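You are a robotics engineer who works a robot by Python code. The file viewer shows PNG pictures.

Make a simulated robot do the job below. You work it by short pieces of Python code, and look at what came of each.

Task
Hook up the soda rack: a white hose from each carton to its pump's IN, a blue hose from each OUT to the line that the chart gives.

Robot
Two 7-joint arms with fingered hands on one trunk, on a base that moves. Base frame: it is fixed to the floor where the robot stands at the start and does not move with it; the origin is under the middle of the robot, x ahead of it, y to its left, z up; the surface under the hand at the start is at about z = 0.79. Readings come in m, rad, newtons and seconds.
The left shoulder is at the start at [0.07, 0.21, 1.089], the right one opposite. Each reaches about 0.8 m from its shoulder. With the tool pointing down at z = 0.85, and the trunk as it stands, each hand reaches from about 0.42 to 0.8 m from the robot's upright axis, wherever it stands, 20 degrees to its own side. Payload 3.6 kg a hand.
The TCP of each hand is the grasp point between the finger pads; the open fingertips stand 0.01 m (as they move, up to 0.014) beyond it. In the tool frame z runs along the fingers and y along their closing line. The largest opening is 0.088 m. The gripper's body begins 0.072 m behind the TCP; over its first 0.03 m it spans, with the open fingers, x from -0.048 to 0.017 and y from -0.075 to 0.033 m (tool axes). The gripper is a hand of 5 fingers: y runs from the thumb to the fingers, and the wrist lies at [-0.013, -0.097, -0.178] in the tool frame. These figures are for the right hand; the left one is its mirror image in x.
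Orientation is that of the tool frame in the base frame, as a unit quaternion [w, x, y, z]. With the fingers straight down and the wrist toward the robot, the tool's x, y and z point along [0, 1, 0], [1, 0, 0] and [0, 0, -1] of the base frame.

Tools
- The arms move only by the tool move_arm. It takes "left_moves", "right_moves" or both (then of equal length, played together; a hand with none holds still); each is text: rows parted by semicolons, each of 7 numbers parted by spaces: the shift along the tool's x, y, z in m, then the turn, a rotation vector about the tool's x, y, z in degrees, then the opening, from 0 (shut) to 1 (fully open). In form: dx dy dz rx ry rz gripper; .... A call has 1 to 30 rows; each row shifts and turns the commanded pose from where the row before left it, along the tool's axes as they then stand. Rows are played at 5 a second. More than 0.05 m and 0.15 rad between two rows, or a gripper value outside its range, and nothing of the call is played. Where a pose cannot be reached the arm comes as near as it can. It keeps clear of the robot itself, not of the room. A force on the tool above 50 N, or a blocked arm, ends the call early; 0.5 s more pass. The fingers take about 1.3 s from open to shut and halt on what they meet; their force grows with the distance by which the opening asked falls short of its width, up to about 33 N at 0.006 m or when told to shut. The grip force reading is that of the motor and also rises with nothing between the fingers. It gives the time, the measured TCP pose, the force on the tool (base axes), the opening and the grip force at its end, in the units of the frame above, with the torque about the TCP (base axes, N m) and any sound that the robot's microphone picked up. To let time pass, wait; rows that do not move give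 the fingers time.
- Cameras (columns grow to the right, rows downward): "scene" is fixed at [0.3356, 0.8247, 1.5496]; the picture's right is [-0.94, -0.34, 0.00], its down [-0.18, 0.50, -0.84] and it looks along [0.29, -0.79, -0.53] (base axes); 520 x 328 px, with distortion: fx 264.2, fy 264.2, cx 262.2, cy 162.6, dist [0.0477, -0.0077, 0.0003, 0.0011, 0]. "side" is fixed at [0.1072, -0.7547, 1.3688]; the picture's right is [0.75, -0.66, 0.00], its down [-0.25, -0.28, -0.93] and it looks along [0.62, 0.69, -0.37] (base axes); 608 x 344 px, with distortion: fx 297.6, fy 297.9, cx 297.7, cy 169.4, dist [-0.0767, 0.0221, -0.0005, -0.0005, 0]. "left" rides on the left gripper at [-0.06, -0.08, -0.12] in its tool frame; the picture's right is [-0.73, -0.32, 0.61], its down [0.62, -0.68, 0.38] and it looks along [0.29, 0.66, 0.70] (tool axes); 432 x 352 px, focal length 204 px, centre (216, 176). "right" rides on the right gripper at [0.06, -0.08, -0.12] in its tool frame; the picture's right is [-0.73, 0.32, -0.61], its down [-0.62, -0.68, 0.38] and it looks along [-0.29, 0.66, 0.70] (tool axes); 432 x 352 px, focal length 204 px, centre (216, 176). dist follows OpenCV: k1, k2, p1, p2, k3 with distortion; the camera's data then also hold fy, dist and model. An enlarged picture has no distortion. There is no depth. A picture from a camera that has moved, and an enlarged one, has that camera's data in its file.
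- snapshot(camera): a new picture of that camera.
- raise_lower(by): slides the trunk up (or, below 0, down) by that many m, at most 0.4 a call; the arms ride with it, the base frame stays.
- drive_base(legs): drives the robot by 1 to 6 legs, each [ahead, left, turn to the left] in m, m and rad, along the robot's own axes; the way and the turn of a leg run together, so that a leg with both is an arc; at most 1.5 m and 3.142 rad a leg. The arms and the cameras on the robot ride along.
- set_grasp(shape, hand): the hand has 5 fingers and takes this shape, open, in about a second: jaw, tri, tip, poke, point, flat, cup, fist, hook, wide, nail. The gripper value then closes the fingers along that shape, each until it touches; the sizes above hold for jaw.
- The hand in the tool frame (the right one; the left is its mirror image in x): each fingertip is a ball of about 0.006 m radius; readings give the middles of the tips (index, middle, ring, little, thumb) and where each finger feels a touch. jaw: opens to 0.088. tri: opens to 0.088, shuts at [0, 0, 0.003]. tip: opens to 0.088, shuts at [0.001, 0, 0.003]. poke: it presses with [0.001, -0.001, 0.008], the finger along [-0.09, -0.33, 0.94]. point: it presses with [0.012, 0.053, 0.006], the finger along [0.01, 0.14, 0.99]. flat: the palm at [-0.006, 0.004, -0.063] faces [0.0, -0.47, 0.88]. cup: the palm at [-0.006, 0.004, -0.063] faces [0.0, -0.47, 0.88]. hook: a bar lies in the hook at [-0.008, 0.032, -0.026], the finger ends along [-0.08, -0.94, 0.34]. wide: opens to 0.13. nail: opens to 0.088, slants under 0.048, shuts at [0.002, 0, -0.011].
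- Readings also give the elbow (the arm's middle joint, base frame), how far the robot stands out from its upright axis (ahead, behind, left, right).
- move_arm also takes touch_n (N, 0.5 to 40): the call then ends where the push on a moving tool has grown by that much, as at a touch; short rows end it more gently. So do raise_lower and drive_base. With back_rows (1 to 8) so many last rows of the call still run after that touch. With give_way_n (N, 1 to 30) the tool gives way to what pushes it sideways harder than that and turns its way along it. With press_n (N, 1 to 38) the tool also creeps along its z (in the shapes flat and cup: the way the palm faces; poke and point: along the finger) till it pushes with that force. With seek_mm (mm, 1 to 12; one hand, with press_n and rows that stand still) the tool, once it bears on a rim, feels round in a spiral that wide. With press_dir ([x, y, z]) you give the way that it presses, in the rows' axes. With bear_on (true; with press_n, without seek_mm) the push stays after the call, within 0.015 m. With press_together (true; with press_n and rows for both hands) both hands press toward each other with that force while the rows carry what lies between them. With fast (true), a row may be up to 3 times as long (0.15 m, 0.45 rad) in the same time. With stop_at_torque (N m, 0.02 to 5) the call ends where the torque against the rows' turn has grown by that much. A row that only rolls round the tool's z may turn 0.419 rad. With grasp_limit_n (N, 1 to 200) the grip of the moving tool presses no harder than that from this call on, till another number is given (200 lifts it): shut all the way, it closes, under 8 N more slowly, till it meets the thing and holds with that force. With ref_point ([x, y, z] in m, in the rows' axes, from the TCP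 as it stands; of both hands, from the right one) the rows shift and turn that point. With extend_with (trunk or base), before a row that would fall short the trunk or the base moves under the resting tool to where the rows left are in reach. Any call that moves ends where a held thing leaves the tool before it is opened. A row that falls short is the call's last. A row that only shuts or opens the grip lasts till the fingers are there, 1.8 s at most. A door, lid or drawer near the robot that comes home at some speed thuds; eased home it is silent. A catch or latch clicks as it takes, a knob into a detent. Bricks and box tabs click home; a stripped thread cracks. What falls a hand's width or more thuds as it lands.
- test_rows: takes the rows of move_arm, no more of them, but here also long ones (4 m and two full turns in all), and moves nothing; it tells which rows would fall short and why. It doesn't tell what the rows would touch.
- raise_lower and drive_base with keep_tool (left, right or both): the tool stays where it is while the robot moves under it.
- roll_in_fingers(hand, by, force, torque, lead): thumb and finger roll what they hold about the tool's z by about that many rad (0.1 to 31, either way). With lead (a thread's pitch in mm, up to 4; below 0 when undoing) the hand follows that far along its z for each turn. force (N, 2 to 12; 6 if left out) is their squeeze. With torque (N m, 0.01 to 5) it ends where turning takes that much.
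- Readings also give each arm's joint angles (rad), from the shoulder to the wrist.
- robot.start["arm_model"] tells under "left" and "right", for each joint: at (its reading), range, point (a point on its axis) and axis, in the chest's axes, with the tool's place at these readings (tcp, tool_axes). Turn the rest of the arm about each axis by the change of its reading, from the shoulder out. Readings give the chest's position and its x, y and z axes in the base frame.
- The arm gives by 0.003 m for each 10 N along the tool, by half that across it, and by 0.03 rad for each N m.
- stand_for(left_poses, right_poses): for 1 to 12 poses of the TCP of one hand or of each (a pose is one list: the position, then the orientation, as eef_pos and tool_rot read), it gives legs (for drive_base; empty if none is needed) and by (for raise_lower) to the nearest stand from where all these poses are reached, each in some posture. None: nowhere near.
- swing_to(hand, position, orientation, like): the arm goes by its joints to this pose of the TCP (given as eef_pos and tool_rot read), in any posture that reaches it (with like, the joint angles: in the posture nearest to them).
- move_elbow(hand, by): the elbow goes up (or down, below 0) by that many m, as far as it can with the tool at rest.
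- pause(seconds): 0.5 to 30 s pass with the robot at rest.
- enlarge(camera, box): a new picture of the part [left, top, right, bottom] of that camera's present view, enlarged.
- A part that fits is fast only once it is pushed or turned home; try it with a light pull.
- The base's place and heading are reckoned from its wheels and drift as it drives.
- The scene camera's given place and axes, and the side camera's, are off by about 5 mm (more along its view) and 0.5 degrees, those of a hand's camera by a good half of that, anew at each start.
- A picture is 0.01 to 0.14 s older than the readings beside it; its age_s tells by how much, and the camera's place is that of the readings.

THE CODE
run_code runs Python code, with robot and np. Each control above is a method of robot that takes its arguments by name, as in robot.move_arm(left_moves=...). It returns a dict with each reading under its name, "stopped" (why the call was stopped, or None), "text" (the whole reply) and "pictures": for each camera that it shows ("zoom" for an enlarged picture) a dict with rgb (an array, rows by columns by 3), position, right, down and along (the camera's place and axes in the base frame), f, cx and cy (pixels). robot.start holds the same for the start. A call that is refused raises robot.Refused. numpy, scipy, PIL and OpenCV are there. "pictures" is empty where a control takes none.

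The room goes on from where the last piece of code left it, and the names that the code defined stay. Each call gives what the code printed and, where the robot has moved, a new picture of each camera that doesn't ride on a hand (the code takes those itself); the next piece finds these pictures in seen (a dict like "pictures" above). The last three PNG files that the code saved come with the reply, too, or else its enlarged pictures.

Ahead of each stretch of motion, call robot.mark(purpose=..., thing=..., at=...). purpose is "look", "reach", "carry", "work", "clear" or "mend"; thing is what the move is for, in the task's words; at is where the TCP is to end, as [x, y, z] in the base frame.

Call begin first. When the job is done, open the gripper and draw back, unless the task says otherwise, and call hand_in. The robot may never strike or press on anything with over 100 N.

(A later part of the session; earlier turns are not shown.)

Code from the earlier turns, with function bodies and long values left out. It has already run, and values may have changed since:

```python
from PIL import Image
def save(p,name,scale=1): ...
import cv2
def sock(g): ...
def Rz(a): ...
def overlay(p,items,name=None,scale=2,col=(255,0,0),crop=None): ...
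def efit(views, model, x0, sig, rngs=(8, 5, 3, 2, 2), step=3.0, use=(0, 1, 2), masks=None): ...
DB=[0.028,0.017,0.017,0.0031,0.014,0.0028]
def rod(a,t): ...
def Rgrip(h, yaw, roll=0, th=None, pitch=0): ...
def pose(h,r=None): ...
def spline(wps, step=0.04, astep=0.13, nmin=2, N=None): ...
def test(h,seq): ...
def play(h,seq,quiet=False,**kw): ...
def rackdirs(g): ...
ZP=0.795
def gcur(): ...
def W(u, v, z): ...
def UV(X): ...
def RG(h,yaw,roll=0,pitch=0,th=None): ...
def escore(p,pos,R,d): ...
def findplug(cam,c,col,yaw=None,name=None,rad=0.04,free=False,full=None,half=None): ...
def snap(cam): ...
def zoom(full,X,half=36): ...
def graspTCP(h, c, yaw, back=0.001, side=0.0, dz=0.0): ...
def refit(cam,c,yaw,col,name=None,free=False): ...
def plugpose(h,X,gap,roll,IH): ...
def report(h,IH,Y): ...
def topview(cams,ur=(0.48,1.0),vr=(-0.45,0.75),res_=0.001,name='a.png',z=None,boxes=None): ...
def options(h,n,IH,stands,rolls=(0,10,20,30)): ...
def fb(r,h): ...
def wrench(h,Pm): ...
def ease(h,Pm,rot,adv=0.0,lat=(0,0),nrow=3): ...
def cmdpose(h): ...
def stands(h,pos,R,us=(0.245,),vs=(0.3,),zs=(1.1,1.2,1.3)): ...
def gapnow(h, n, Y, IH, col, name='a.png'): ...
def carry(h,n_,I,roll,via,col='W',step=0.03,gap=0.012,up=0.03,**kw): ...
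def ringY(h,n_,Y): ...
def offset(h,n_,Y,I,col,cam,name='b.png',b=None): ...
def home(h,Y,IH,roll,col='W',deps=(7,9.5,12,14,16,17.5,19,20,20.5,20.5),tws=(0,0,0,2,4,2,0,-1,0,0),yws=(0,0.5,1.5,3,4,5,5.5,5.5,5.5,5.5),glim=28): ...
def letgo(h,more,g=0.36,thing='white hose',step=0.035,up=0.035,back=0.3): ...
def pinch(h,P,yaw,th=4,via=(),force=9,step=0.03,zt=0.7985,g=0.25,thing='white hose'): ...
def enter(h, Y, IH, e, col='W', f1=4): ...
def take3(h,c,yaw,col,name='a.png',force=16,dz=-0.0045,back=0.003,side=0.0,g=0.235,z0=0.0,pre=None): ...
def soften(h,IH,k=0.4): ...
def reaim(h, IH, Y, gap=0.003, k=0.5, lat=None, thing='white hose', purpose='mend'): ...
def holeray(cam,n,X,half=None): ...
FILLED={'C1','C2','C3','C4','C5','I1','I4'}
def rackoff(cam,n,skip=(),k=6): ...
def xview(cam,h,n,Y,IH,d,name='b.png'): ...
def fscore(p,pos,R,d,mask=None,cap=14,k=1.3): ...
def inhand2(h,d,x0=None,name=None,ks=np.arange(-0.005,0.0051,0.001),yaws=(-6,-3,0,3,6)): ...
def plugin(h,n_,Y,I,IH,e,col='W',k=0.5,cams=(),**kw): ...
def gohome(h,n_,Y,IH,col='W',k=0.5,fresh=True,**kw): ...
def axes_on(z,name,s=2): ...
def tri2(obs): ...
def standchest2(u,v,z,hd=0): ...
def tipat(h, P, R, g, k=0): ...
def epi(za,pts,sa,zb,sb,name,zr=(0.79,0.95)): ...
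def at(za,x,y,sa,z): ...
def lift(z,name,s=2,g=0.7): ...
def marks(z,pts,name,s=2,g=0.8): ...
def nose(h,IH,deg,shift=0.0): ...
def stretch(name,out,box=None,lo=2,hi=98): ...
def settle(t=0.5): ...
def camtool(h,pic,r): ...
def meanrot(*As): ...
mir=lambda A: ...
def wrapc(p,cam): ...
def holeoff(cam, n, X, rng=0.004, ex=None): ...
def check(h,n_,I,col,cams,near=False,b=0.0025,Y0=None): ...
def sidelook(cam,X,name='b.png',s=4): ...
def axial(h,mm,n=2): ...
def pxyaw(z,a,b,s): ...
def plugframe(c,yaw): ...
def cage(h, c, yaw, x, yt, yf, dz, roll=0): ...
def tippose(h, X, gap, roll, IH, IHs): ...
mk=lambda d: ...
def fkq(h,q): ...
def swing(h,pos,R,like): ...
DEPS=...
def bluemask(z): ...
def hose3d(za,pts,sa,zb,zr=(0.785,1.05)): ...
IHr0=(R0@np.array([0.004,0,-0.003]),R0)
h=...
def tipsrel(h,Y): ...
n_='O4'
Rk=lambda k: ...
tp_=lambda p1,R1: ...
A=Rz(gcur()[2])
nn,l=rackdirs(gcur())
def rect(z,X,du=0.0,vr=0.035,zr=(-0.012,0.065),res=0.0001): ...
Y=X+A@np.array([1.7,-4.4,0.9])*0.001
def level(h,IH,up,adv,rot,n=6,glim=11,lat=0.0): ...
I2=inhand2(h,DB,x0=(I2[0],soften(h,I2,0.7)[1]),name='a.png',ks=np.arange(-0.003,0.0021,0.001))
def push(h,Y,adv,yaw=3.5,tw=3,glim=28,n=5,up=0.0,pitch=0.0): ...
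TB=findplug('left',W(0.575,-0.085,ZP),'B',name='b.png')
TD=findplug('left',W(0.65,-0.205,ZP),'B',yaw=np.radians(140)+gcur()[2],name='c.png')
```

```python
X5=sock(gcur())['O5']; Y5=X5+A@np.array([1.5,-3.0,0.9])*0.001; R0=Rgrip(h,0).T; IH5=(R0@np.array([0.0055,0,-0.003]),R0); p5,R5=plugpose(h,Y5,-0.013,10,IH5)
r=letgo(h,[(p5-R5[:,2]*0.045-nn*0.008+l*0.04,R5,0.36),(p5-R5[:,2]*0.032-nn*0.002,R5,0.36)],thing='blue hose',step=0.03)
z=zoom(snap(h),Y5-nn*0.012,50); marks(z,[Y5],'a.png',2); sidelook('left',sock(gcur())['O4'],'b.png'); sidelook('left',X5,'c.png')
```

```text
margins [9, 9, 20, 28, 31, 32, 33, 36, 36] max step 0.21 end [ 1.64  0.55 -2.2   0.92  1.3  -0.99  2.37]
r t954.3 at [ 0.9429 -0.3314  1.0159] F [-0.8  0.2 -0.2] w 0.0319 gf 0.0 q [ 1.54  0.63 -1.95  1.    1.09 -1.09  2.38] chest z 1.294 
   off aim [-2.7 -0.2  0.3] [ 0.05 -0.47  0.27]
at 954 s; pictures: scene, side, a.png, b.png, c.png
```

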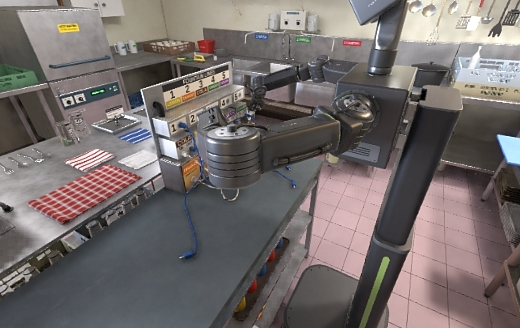

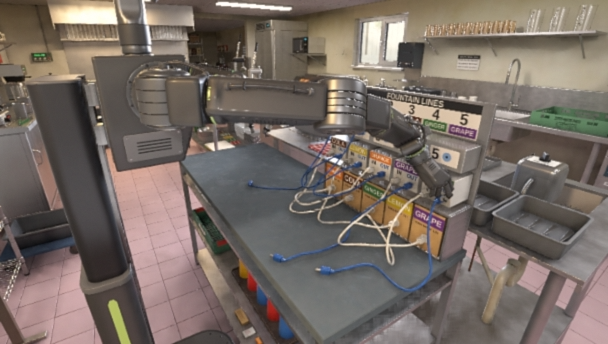

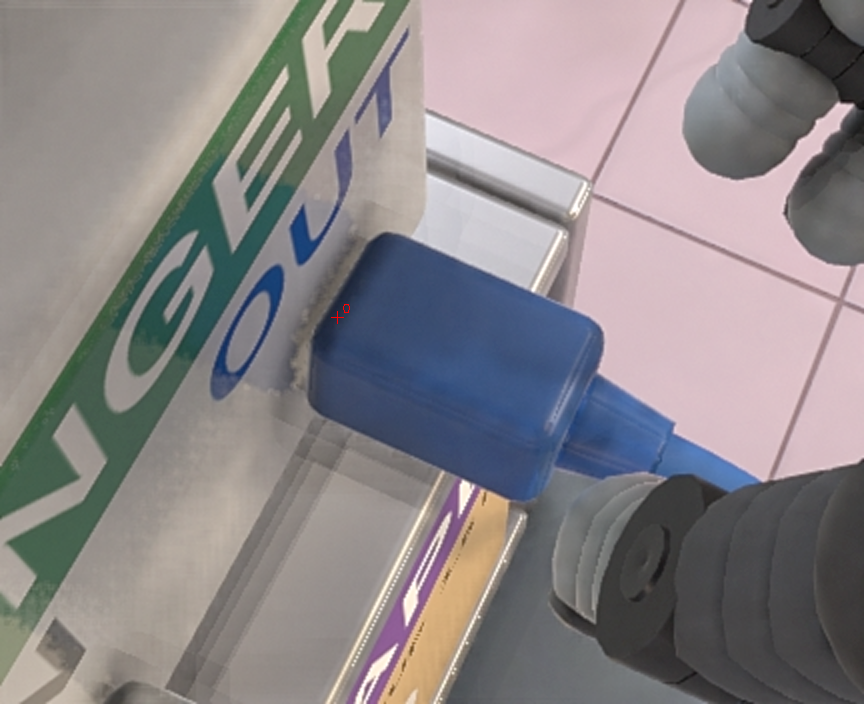

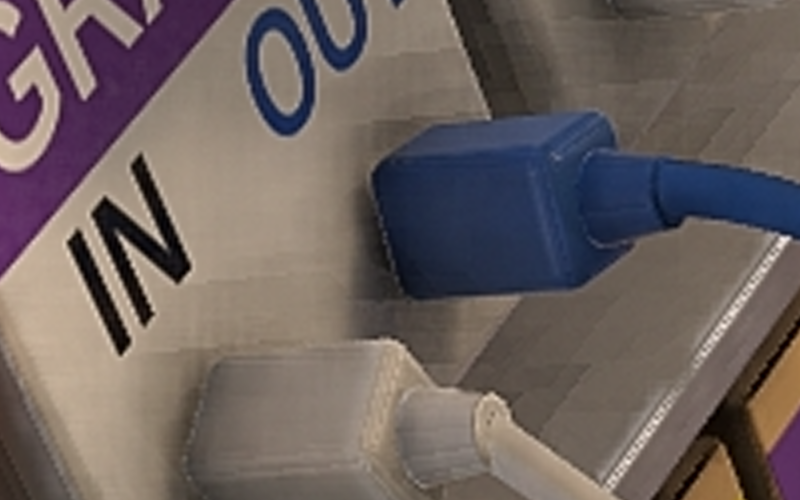

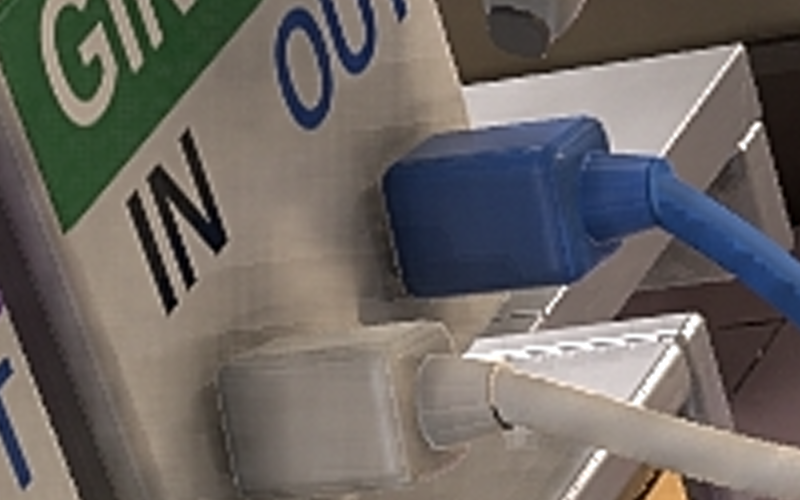

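```python
z=zoom(snap(h),Y5-nn*0.016,46); g=gcur(); best=[]
for r0 in np.radians([0,10,20]):
    model=lambda x,i:[(X5-nn*(0.014+x[0])+l*x[2]+[0,0,x[3]],Rz(g[2])@Rz(x[4])@rod([1,0,0],x[1]),DB)]
    k=max((escore(z,*model([k,r0,s,0.0009,0],0)[0]),k,s) for k in np.arange(-0.003,0.005,0.0005) for s in np.arange(-0.006,0.003,0.0007))
    x,s,e_=efit([z],model,[k[1],r0,k[2],0.0009,0],[.002,.1,.002,.0005,.03],rngs=(6,4,3,2)); best.append((escore(z,*model(x,0)[0]),x)); print(round(best[-1][0]),(x*[1000,57.3,1000,1000,57.3]).round(1))
x=max(best,key=lambda a:a[0])[1]; overlay(z,model(x,0),'a.png',2); c5=model(x,0)[0][0]
zh=zoom(snap(h),X5+[0,0,0.02],60); Image.fromarray(np.hstack([cv2.drawMarker(cv2.drawMarker(rect(zh,X5+l*x[2],du,res=0.00015).copy(),(103,262),(255,0,0),0,14,1),(357,225),(255,0,0),0,14,1) for du in(-0.001,0.0,0.001)])).save('b.png')
```

```text
54 [-1.7  8.  -3.5  0.3  0.6]
55 [-1.7  8.5 -3.5  0.2  0.5]
54 [-1.7  8.9 -3.6  0.1  0.6]
at 954 s; pictures: a.png, b.png
```

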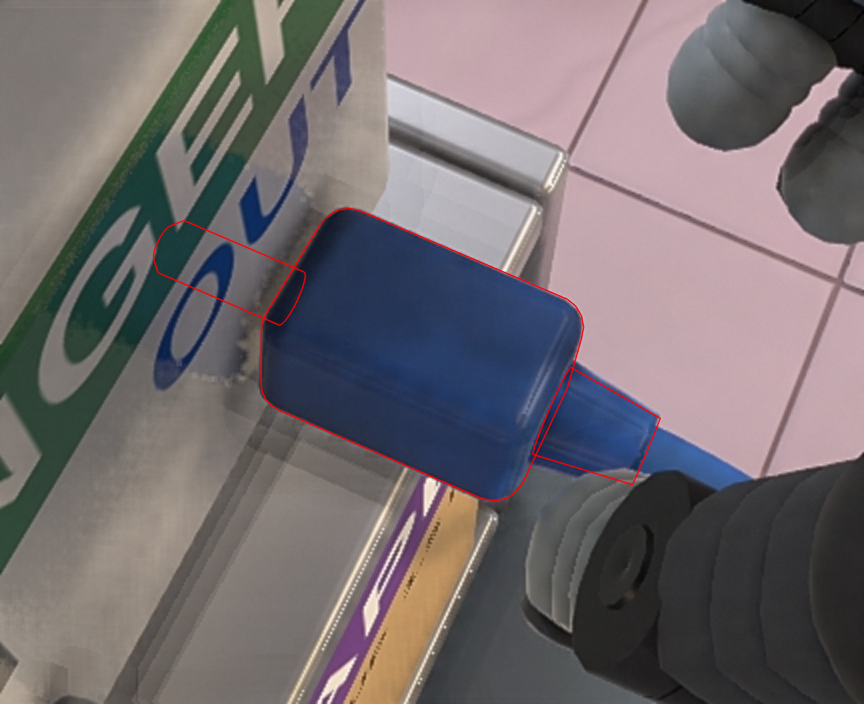

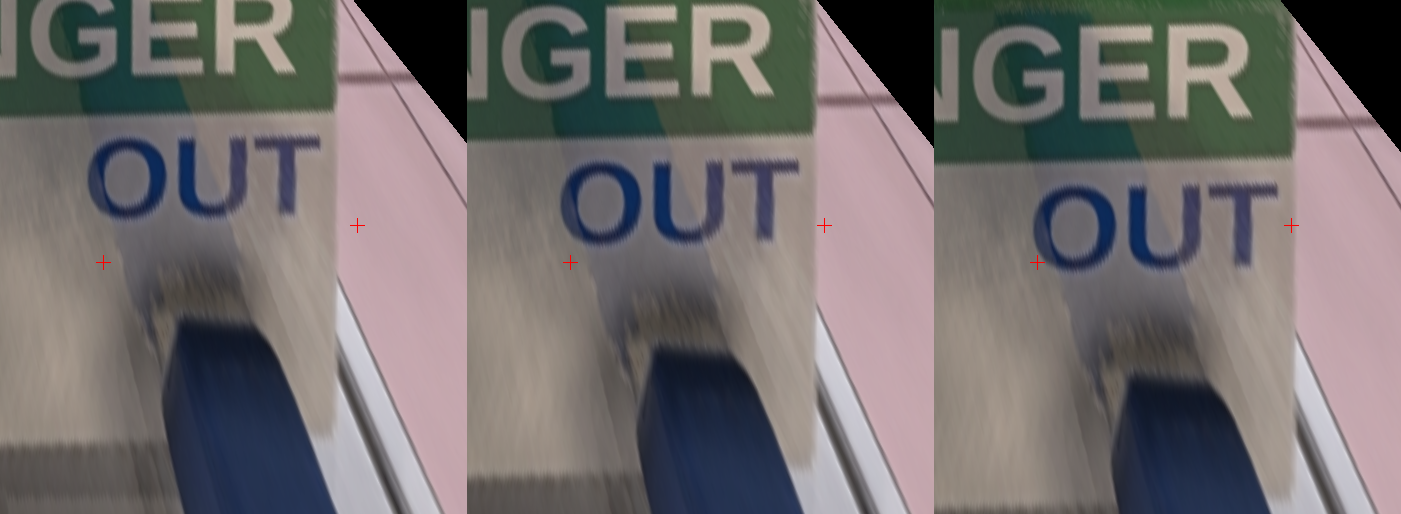

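```python
Y5=X5+nn*0.0024+l*x[2]+[0,0,0.0004]; p5,R5=plugpose(h,Y5,-0.0133,8.5,IH5); p,R=pose(h)
seq=spline([(p,R,0.36),(p5-R5[:,2]*0.014,R5,0.31),(p5,R5,0.28)],step=0.012)+[(p5,R5,0.28),(p5,R5,0),(p5,R5,0),(p5,R5,0)]; t=test(h,seq); print(t[:30])
robot.mark(purpose='mend',thing='blue hose',at=p5.round(3).tolist()); r=play(h,seq,grasp_limit_n=28); tipsrel(h,Y5)
ok=push(h,Y5,8.0,yaw=4.0,tw=3,n=4); print(ok); sidelook('left',X5,'b.png'); save(zoom(snap(h),Y5-nn*0.01,45),'a.png',2)
```

```text
every row is in reach
right fi
r t957.4 at [ 0.9639 -0.3248  0.9874] F [2.7 0.  1.4] w 0.0134 gf 28.2 q [ 1.45  0.49 -1.92  0.74  1.11 -1.03  2.29] chest z 1.294 
    {'right_touch': [[5, 11, 3], [-11, 9, 2], None, None, [0, -8, 2]]}
   off aim [0.9 1.3 0.3] [0.18 0.05 0.24]
tips [[-12.5, -11.7, 0.9], [-27.7, -9.5, -6.3], [-19.0, 12.3, 3.6]]
touch [[-13.3, -9.6, 1.5], [-28.0, -7.3, -5.1], None, None, [-18.4, 9.0, 2.6]]
(array([ 0.927 , -0.3019,  0.27  ]), array([-0.0519, -0.039 ,  0.0965])) [1.449, 0.49, -1.925, 0.744, 1.108, -1.033, 2.293]
F [-15.4  -0.3   0.2] T [-0.    0.07 -0.05] gf 28.1 heard None  cam u 0.9718
tips [[-11.6, -13.0, 3.0], [-22.0, -12.6, -3.5], [-19.9, 10.5, 2.5]]
touch [[-11.7, -10.2, 3.2], [-22.3, -8.7, -3.4], None, None, [-18.7, 6.7, 2.1]]
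(array([-15.4267,  -0.2912,   0.22  ]), array([-0.0002,  0.0246, -0.0682])) [1.412, 0.387, -1.897, 0.541, 1.147, -1.056, 2.25]
False
at 959 s; pictures: scene, side, b.png, a.png
```

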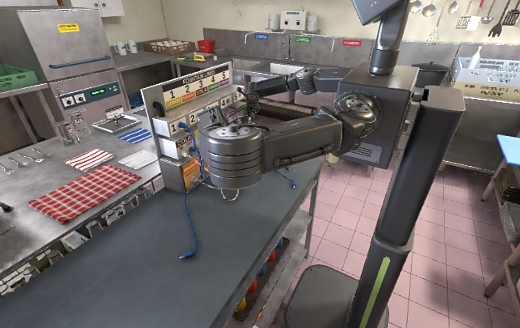

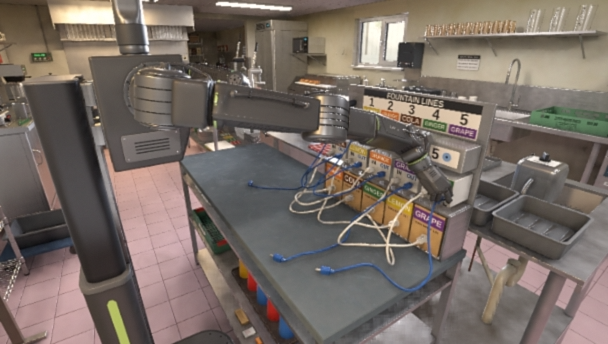

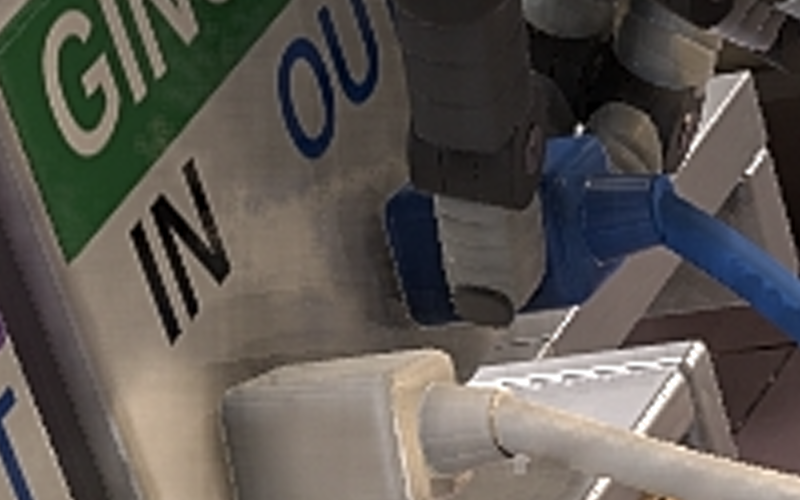

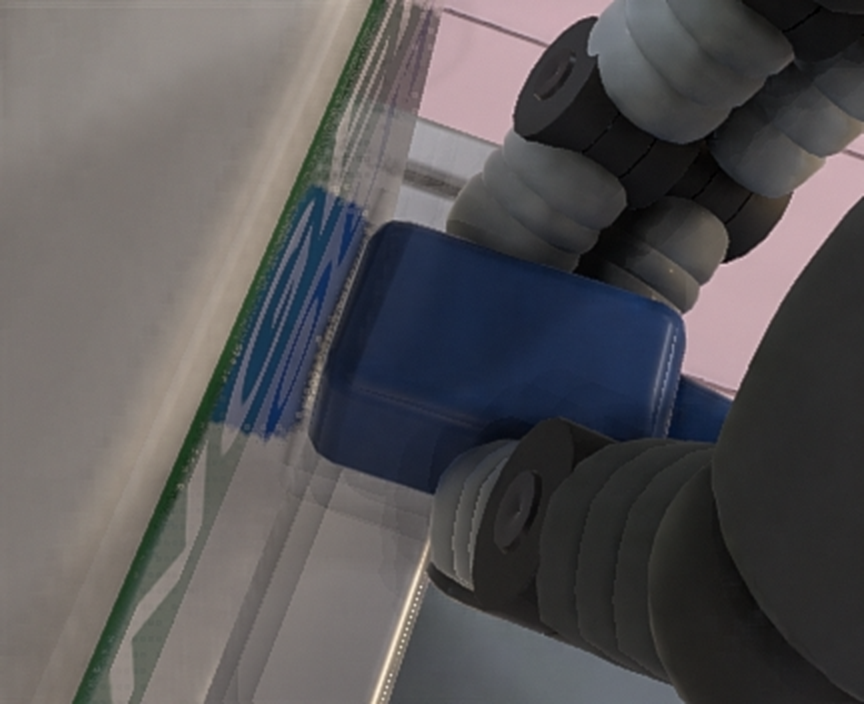

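```python
Pm=Y5+nn*0.005; r=ease(h,Pm,np.array([0,0.8,-2.0]),adv=2.8,lat=(0,0),nrow=3); tipsrel(h,Y5); sidelook('left',X5,'b.png'); save(zoom(snap(h),Y5-nn*0.01,45),'a.png',2)
```

```text
F [-16.   -0.    2.9] M [-0.03   0.009  0.005] heard None [[6, 8, 2], [-12, 10, 3], None, None, [-6, -8, 1]]
tips [[-8.8, -13.2, 4.9], [-23.6, -12.3, -3.3], [-17.8, 10.8, 3.4]]
touch [[-8.8, -10.1, 4.9], [-25.0, -9.2, -3.9], None, None, [-17.8, 7.2, 2.8]]
(array([-15.9759,  -0.0119,   2.9   ]), array([-0.0305,  0.0085,  0.0046])) [1.384, 0.29, -1.869, 0.347, 1.182, -1.063, 2.168]
at 960 s; pictures: scene, side, b.png, a.png
```

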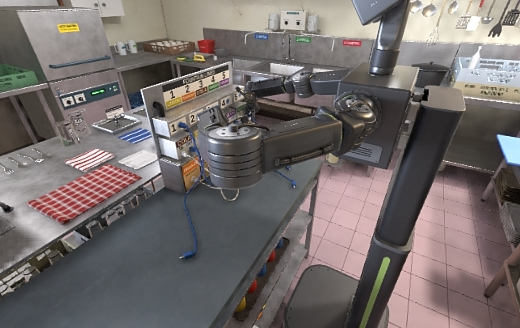

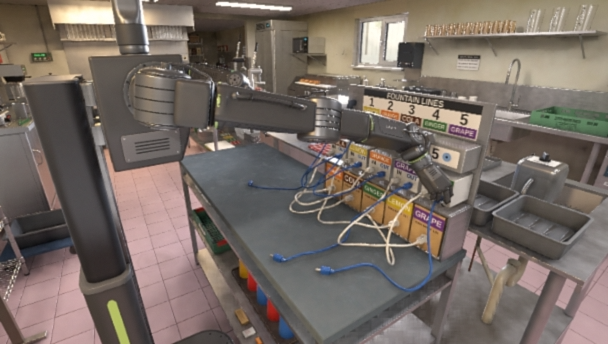

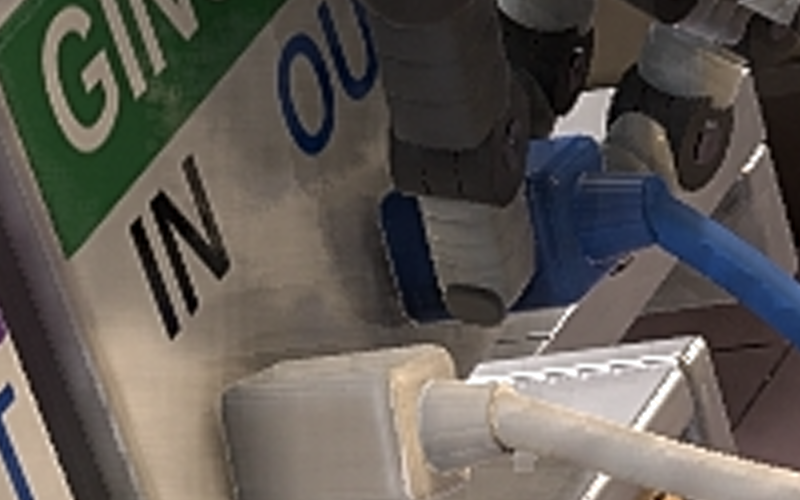

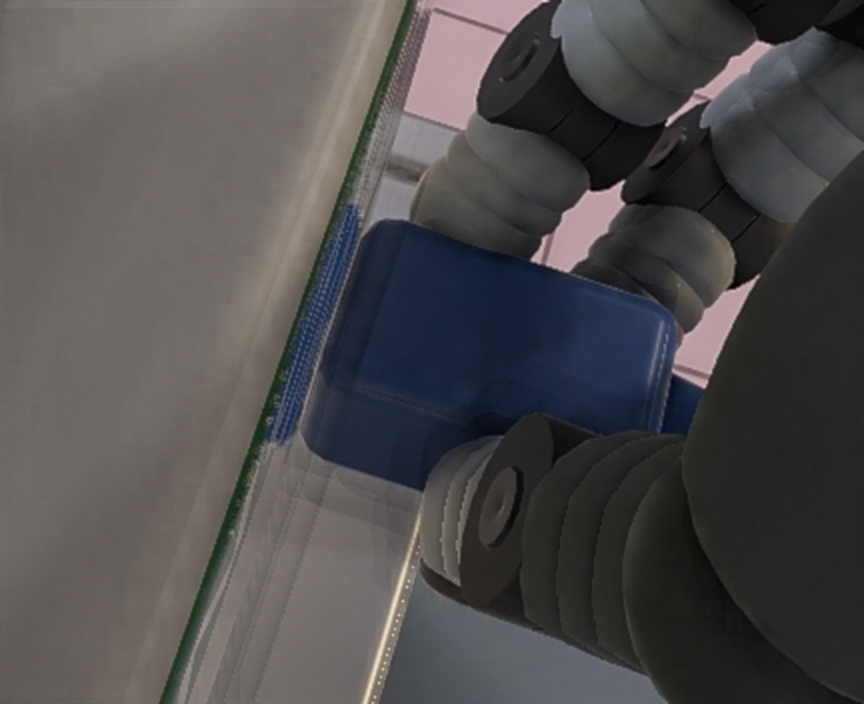

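```python
c,yaw=TD; pg,Rg=graspTCP(h,c,yaw,back=0.004)
r=letgo(h,[(W(0.87,-0.32,1.06),RG(h,14,6,th=np.radians(26)),0.35),(W(0.74,-0.28,1.04),RG(h,70,2),0.35),(W(0.655,-0.225,0.92),RG(h,128,0),0.33),(pg+[0,0,0.025],Rg,0.33)],thing='blue hose')
sidelook('left',X5,'c.png'); res=refit(h,c,yaw,'B','a.png'); c,yaw=res[:2]; marks(zoom(snap('left'),c+[0,0,0.03],50),[],'b.png',2)
```

```text
margins [1, 1, 18, 28, 27, 27, 28, 32, 36, 42, 48, 54, 51, 50, 50, 51, 53, 57, 61, 67, 67, 60, 54, 49, 46] max step 0.33 end [ 0.83  1.04 -1.57  1.36  2.39 -0.68 -1.05]
r t966.7 at [ 0.6539 -0.2152  0.8246] F [0.7 0.  0.4] w 0.028 gf 0.0 q [ 0.92  1.06 -1.71  1.41  2.5  -0.62 -1.11] chest z 1.287 
   off aim [-1.4  1.4 -3.9] [ 0.4  -0.46  0.06]
refit [ 0.652  -0.2162  0.7987] yaw 135.6 moved [-0.6 -3.5  0. ] score 46
at 967 s; pictures: scene, side, c.png, a.png, b.png
```

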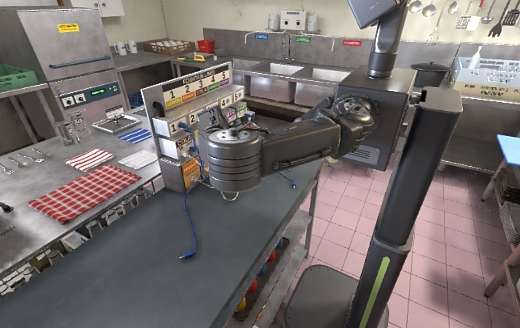

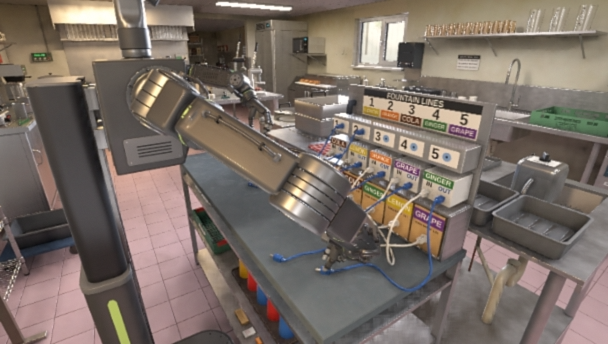

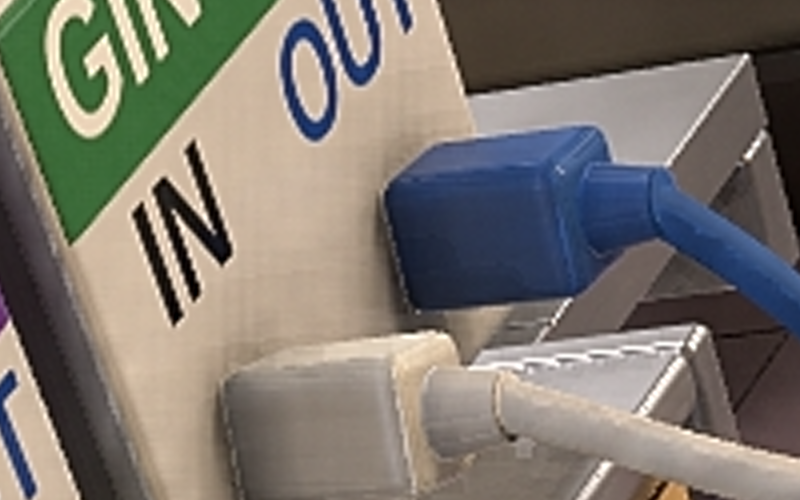

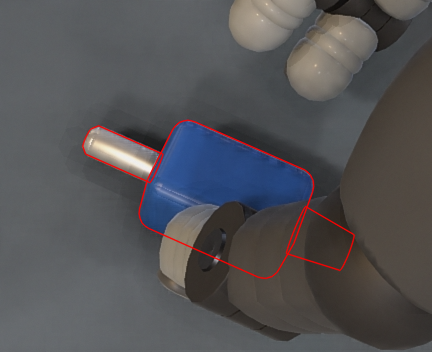

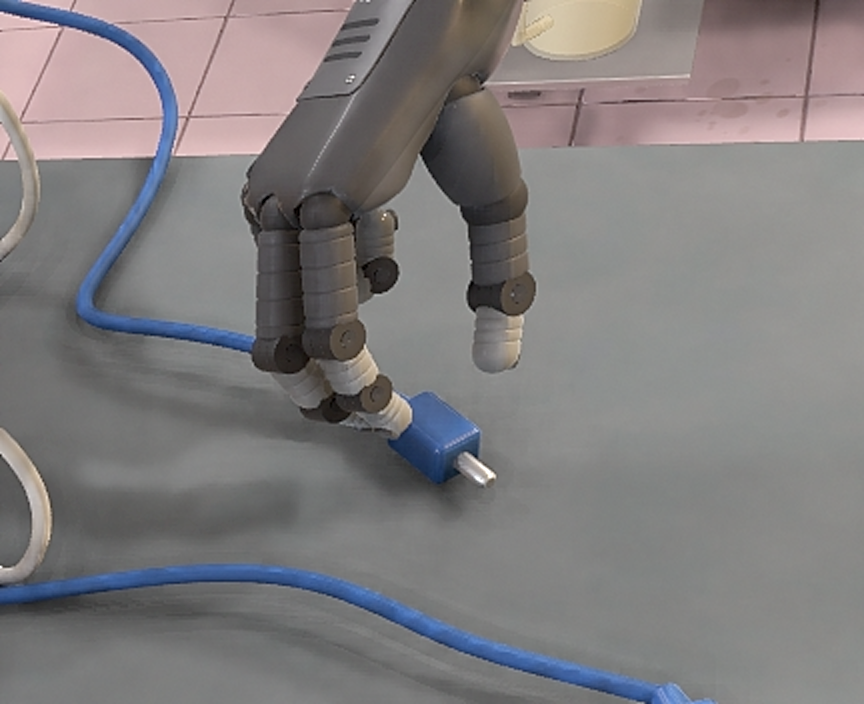

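```python
robot.mark(purpose='reach',thing='blue hose',at=pg.round(3).tolist()); I=take3(h,c,yaw,'B',back=0.0035,force=21,dz=-0.005)
```

```text
r t969.7 at [ 0.6588 -0.2187  0.8013] F [2.3 1.7 8.1] w 0.0121 gf 21.4 q [ 0.86  1.   -1.67  1.3   2.52 -0.65 -1.17] chest z 1.287 
    {'right_touch': [[9, 10, 3], [-8, 11, 4], None, None, [-1, -6, 2]]}
   off aim [3.8 0.3 2.8] [ 0.   -0.08 -0.14]
in hand: c [ 3.3  0.8 -2.1] rot [-3.3  0.2  4. ] scores [96, 96, 68, 92, 96]
   depth bias vs table 0.6
   tips in plug frame (index,middle,thumb) [[5.0, -13.7, 2.1], [-8.8, -13.4, -3.1], [-1.2, 8.8, 1.4]]
at 970 s; pictures: scene, side, a.png
```

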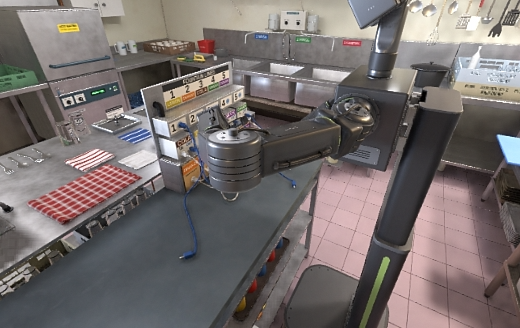

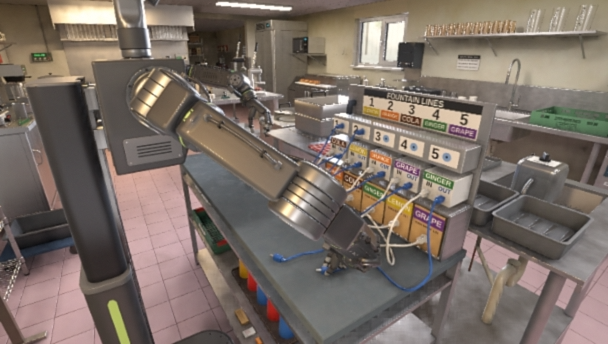

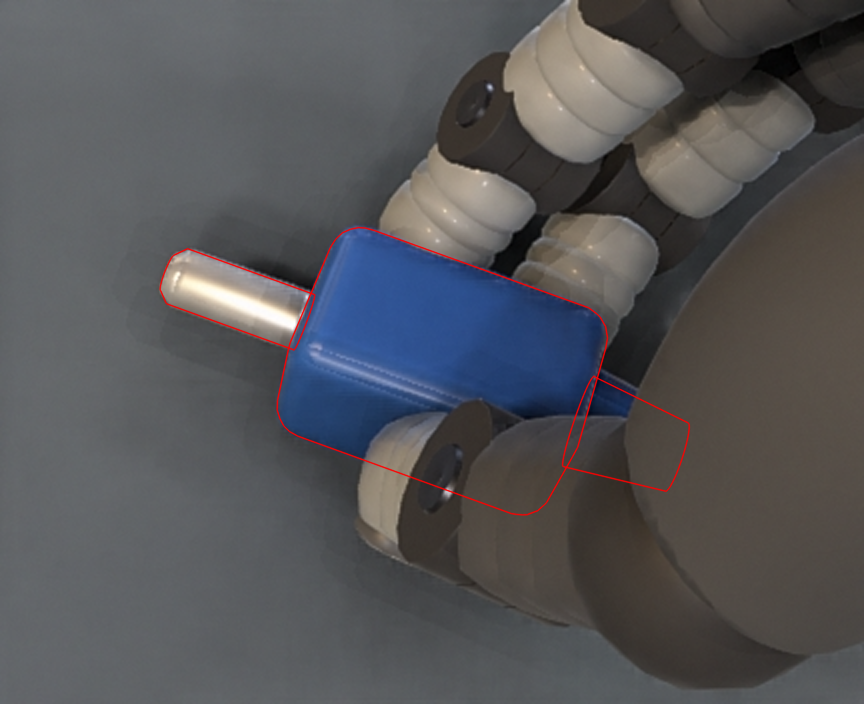

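```python
n_='L4'
via=[(W(0.66,-0.22,0.89),RG(h,130,0),0),(W(0.70,-0.23,1.0),RG(h,92,4),0),(W(0.78,-0.21,1.08),RG(h,45,10),0),(W(0.87,-0.192,1.108),RG(h,7,14),0)]
r=carry(h,n_,(I[0],soften(h,I,0.6)[1]),14,via,col='B',gap=0.009,step=0.026)
if r: I,IH,Y,e=check(h,n_,I,'B',('left',))
```

```text
margins [42, 44, 48, 53, 58, 66, 72, 65, 58, 53, 48, 44, 41, 40, 40, 41, 41, 36, 32, 28, 24, 22, 22, 25, 24, 24, 24] max step 0.33 end [ 1.85  0.33 -2.25  0.99  1.58 -1.17  2.49]
r t975.8 at [ 0.9559 -0.1871  1.1015] F [-0.3  0.8 -0.6] w 0.0118 gf 15.1 q [ 1.78  0.38 -2.06  1.    1.41 -1.27  2.5 ] chest z 1.287 
    {'right_touch': [[7, 9, 2], [-8, 8, 2], None, None, [0, -8, 3]]}
   off aim [ 0.8  3.8 -1.6] [-0.31  0.19  0.15]
in hand: c [ 2.9  1.1 -3.9] rot [-3.4 -2.3  1. ] scores [80, 54, 64, 52, 52]
   rack right ['L5'] [ 0.9 -2.5  0.4] res 0.1
   own hole [-0.4 -0.2 -0. ] 0.156
   rack left ['L3'] [-0.4 -3.2  1.1] res 0.2
xview left shift 0.5 nose down 1.9 tip sd 0.5 score 45 median 28
   tips in plug frame (index,middle,thumb) [[4.8, -13.6, 3.8], [-8.8, -13.7, -1.7], [-1.3, 11.4, 2.4]]
tip-socket [-9.7  6.6 -2.6] axis deg [-2.2  0.1]
at 976 s; pictures: scene, side, a.png, b.png, c.png
```

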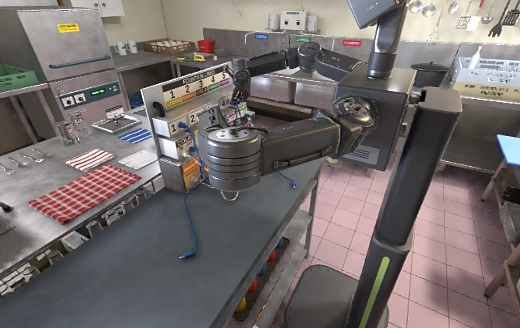

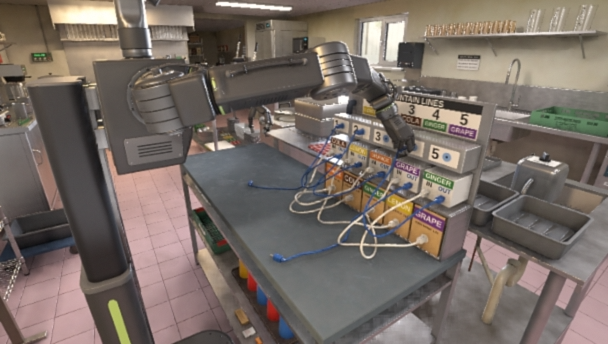

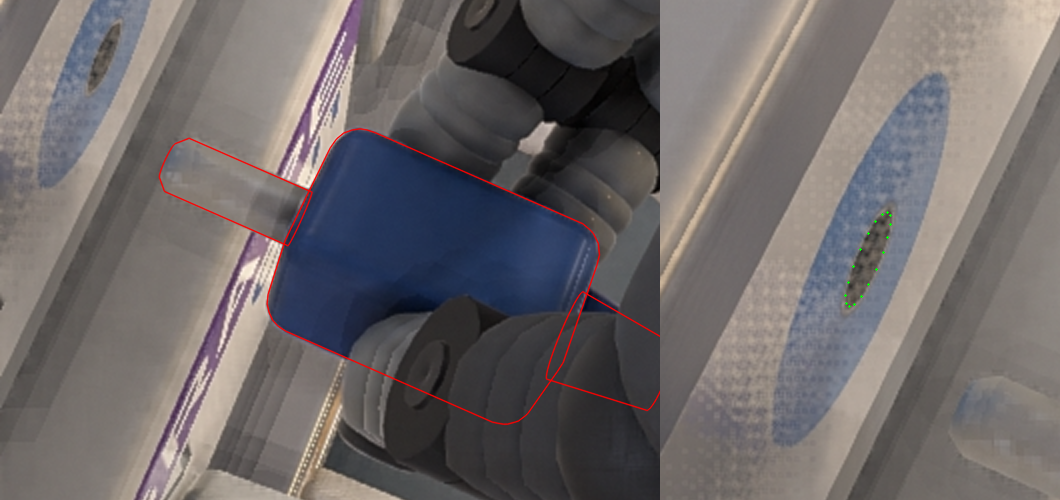

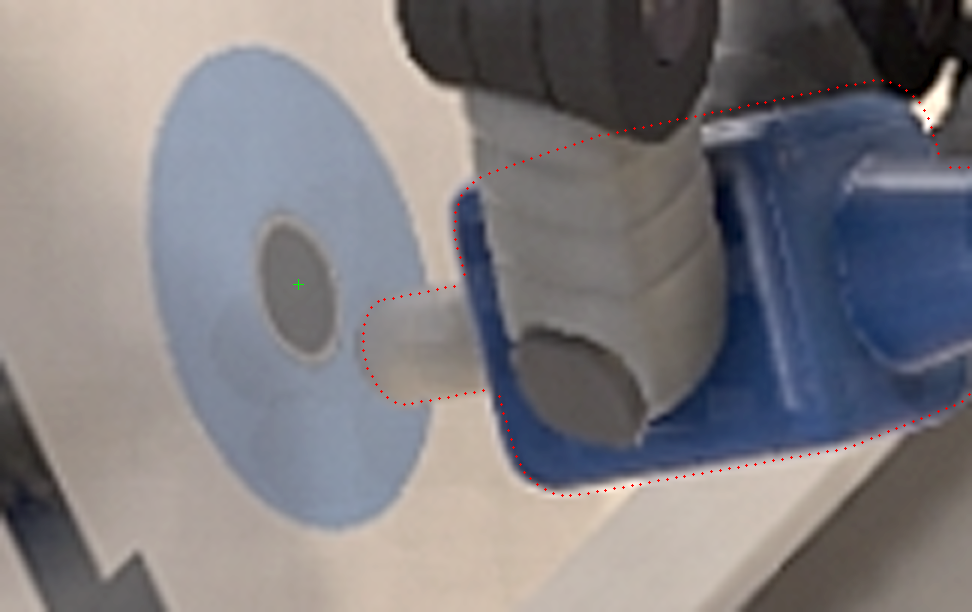

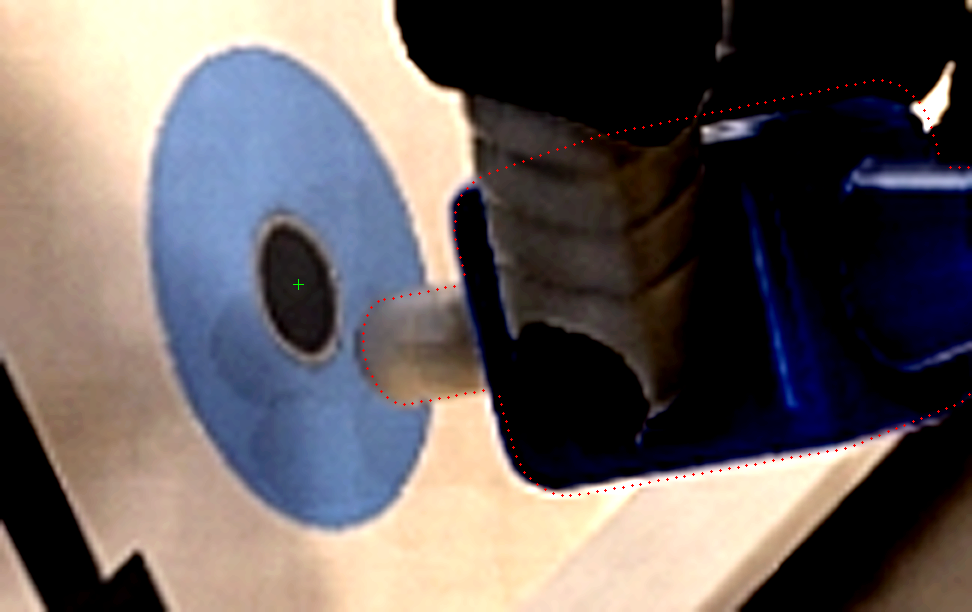

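```python
reaim(h,IH,Y,gap=0.0035,k=0.0,thing='blue hose',purpose='work'); I,IH,Y,e=check(h,n_,I,'B',('left',))
```

```text
r t977.1 at [ 0.9637 -0.1928  1.1044] F [-0.2 -0.4 -0.5] w 0.0116 gf 14.9 q [ 1.77  0.37 -2.05  0.95  1.42 -1.27  2.45] chest z 1.287 
    {'right_touch': [[7, 8, 3], [-8, 9, 2], None, None, [0, -8, 3]]}
   off aim [1.6 0.6 0.3] [ 0.03  0.01 -0.11]
in hand: c [ 2.5  1.2 -4.6] rot [-3.2 -2.5  4. ] scores [76, 77, 75, 64, 54]
   rack right ['L5'] [ 1.9 -1.6  0.3] res 0.1
   own hole [-0.3 -0.6  0.1] 0.085
   rack left ['L3'] [-0.4 -3.2  1.1] res 0.2
xview left shift -0.8 nose down 1.6 tip sd 0.6 score 45 median 26
   tips in plug frame (index,middle,thumb) [[4.4, -14.6, 3.4], [-9.2, -14.1, -2.0], [-2.0, 10.1, 1.6]]
tip-socket [-3.4  2.4  1.5] axis deg [0.6 1.3]
at 977 s; pictures: scene, side, a.png, b.png, c.png
```

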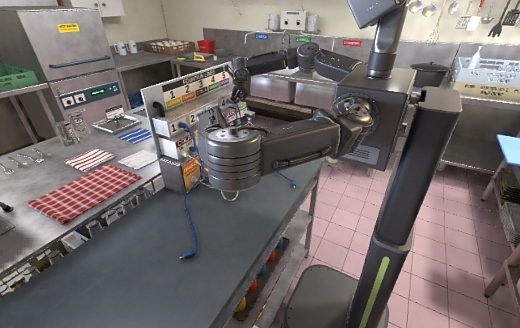

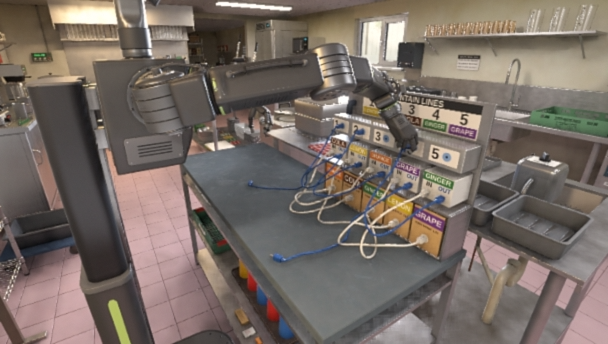

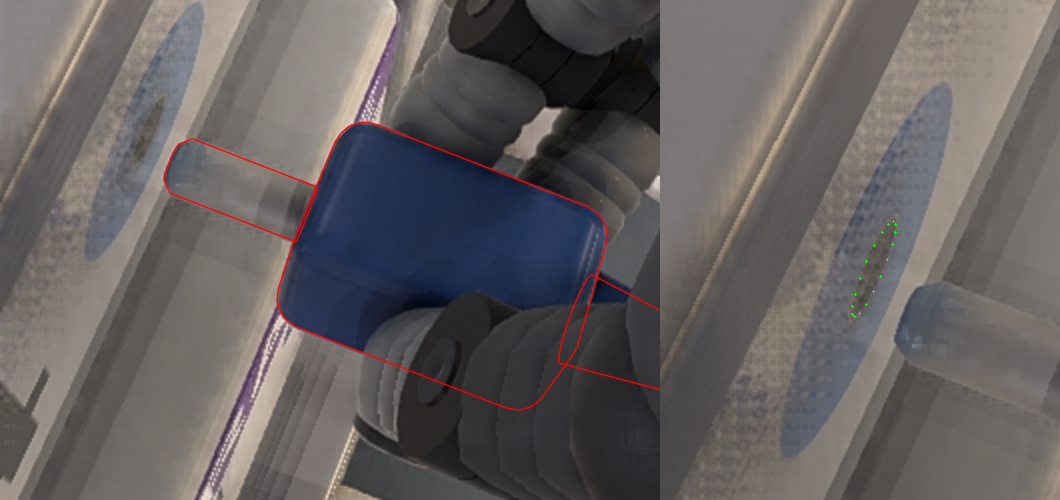

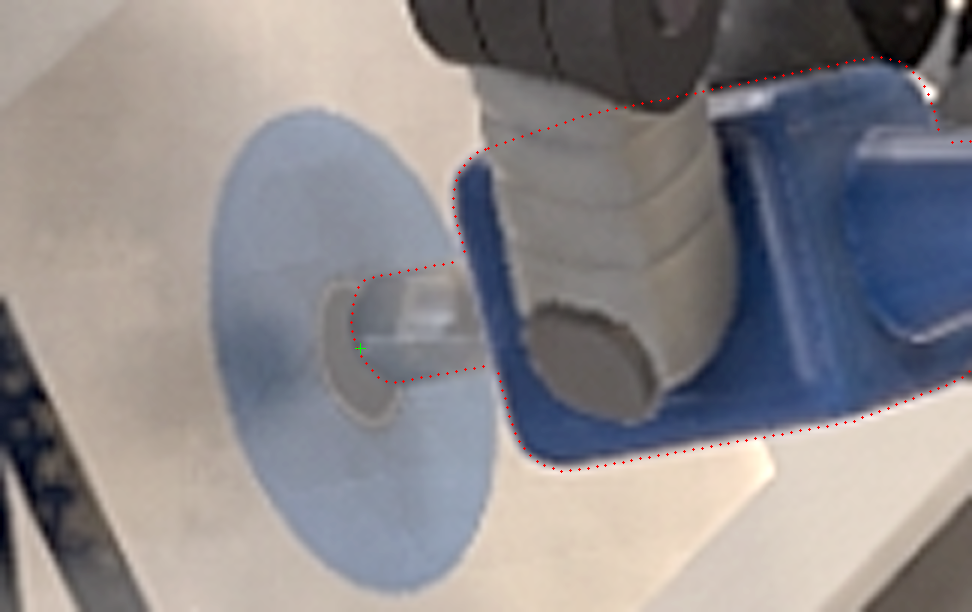

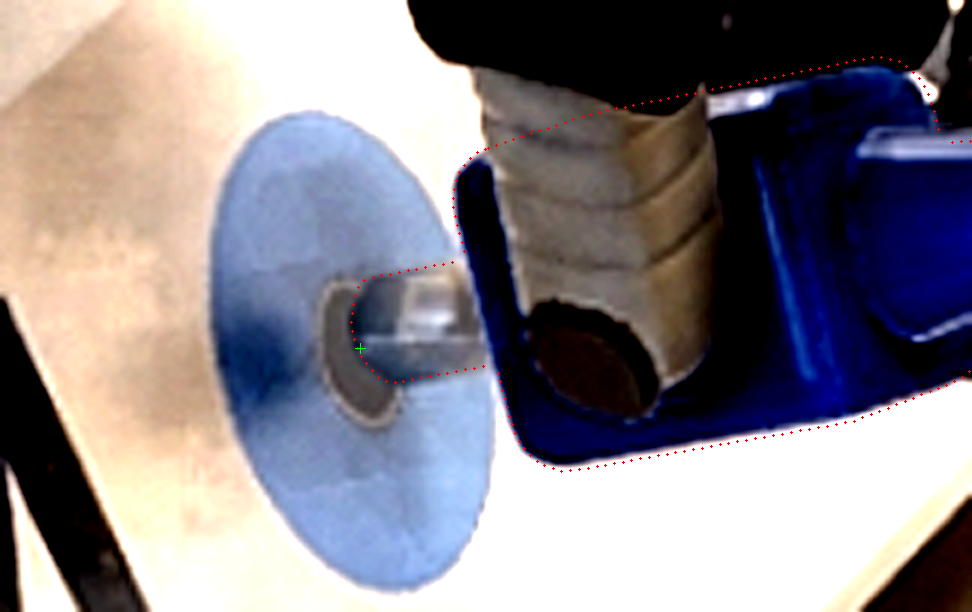

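```python
ok=enter(h,Y,IH,e,'B'); sidelook('left',Y,'c.png')
if ok: ok=gohome(h,n_,Y,IH,'B',k=0.5,fresh=False,glim=29,**DEPS); tipsrel(h,Y)
sidelook('left',Y,'b.png')
```

```text
tip-socket [ 3.2 -2.6  0.8] axis deg [0.6 1.1]
   F [-3.8 -0.4 -0.6] T [-0.01  0.03  0.  ] gf 20.6 heard None 
   camera over by -1003.1 tilt 0.0
   F [-8.1  0.2  0.5] T [ 0.02 -0.03  0.1 ] gf 29.3 heard snap  t 981.5
   M [ 0.021 -0.068  0.065] cam u 0.9964
   gap 1.1 side -1.0 yaw -1.0
snap
tips [[-8.4, -15.0, 2.9], [-23.5, -13.3, -3.8], [-14.3, 8.3, 5.2]]
touch [[-7.5, -12.7, 3.7], [-23.8, -9.1, -4.3], None, None, [-15.0, 5.6, 4.0]]
(array([-8.12  ,  0.1608,  0.5   ]), array([ 0.0214, -0.0682,  0.0653])) [1.672, 0.185, -1.995, 0.529, 1.466, -1.316, 2.283]
at 982 s; pictures: scene, side, c.png, a.png, b.png
```

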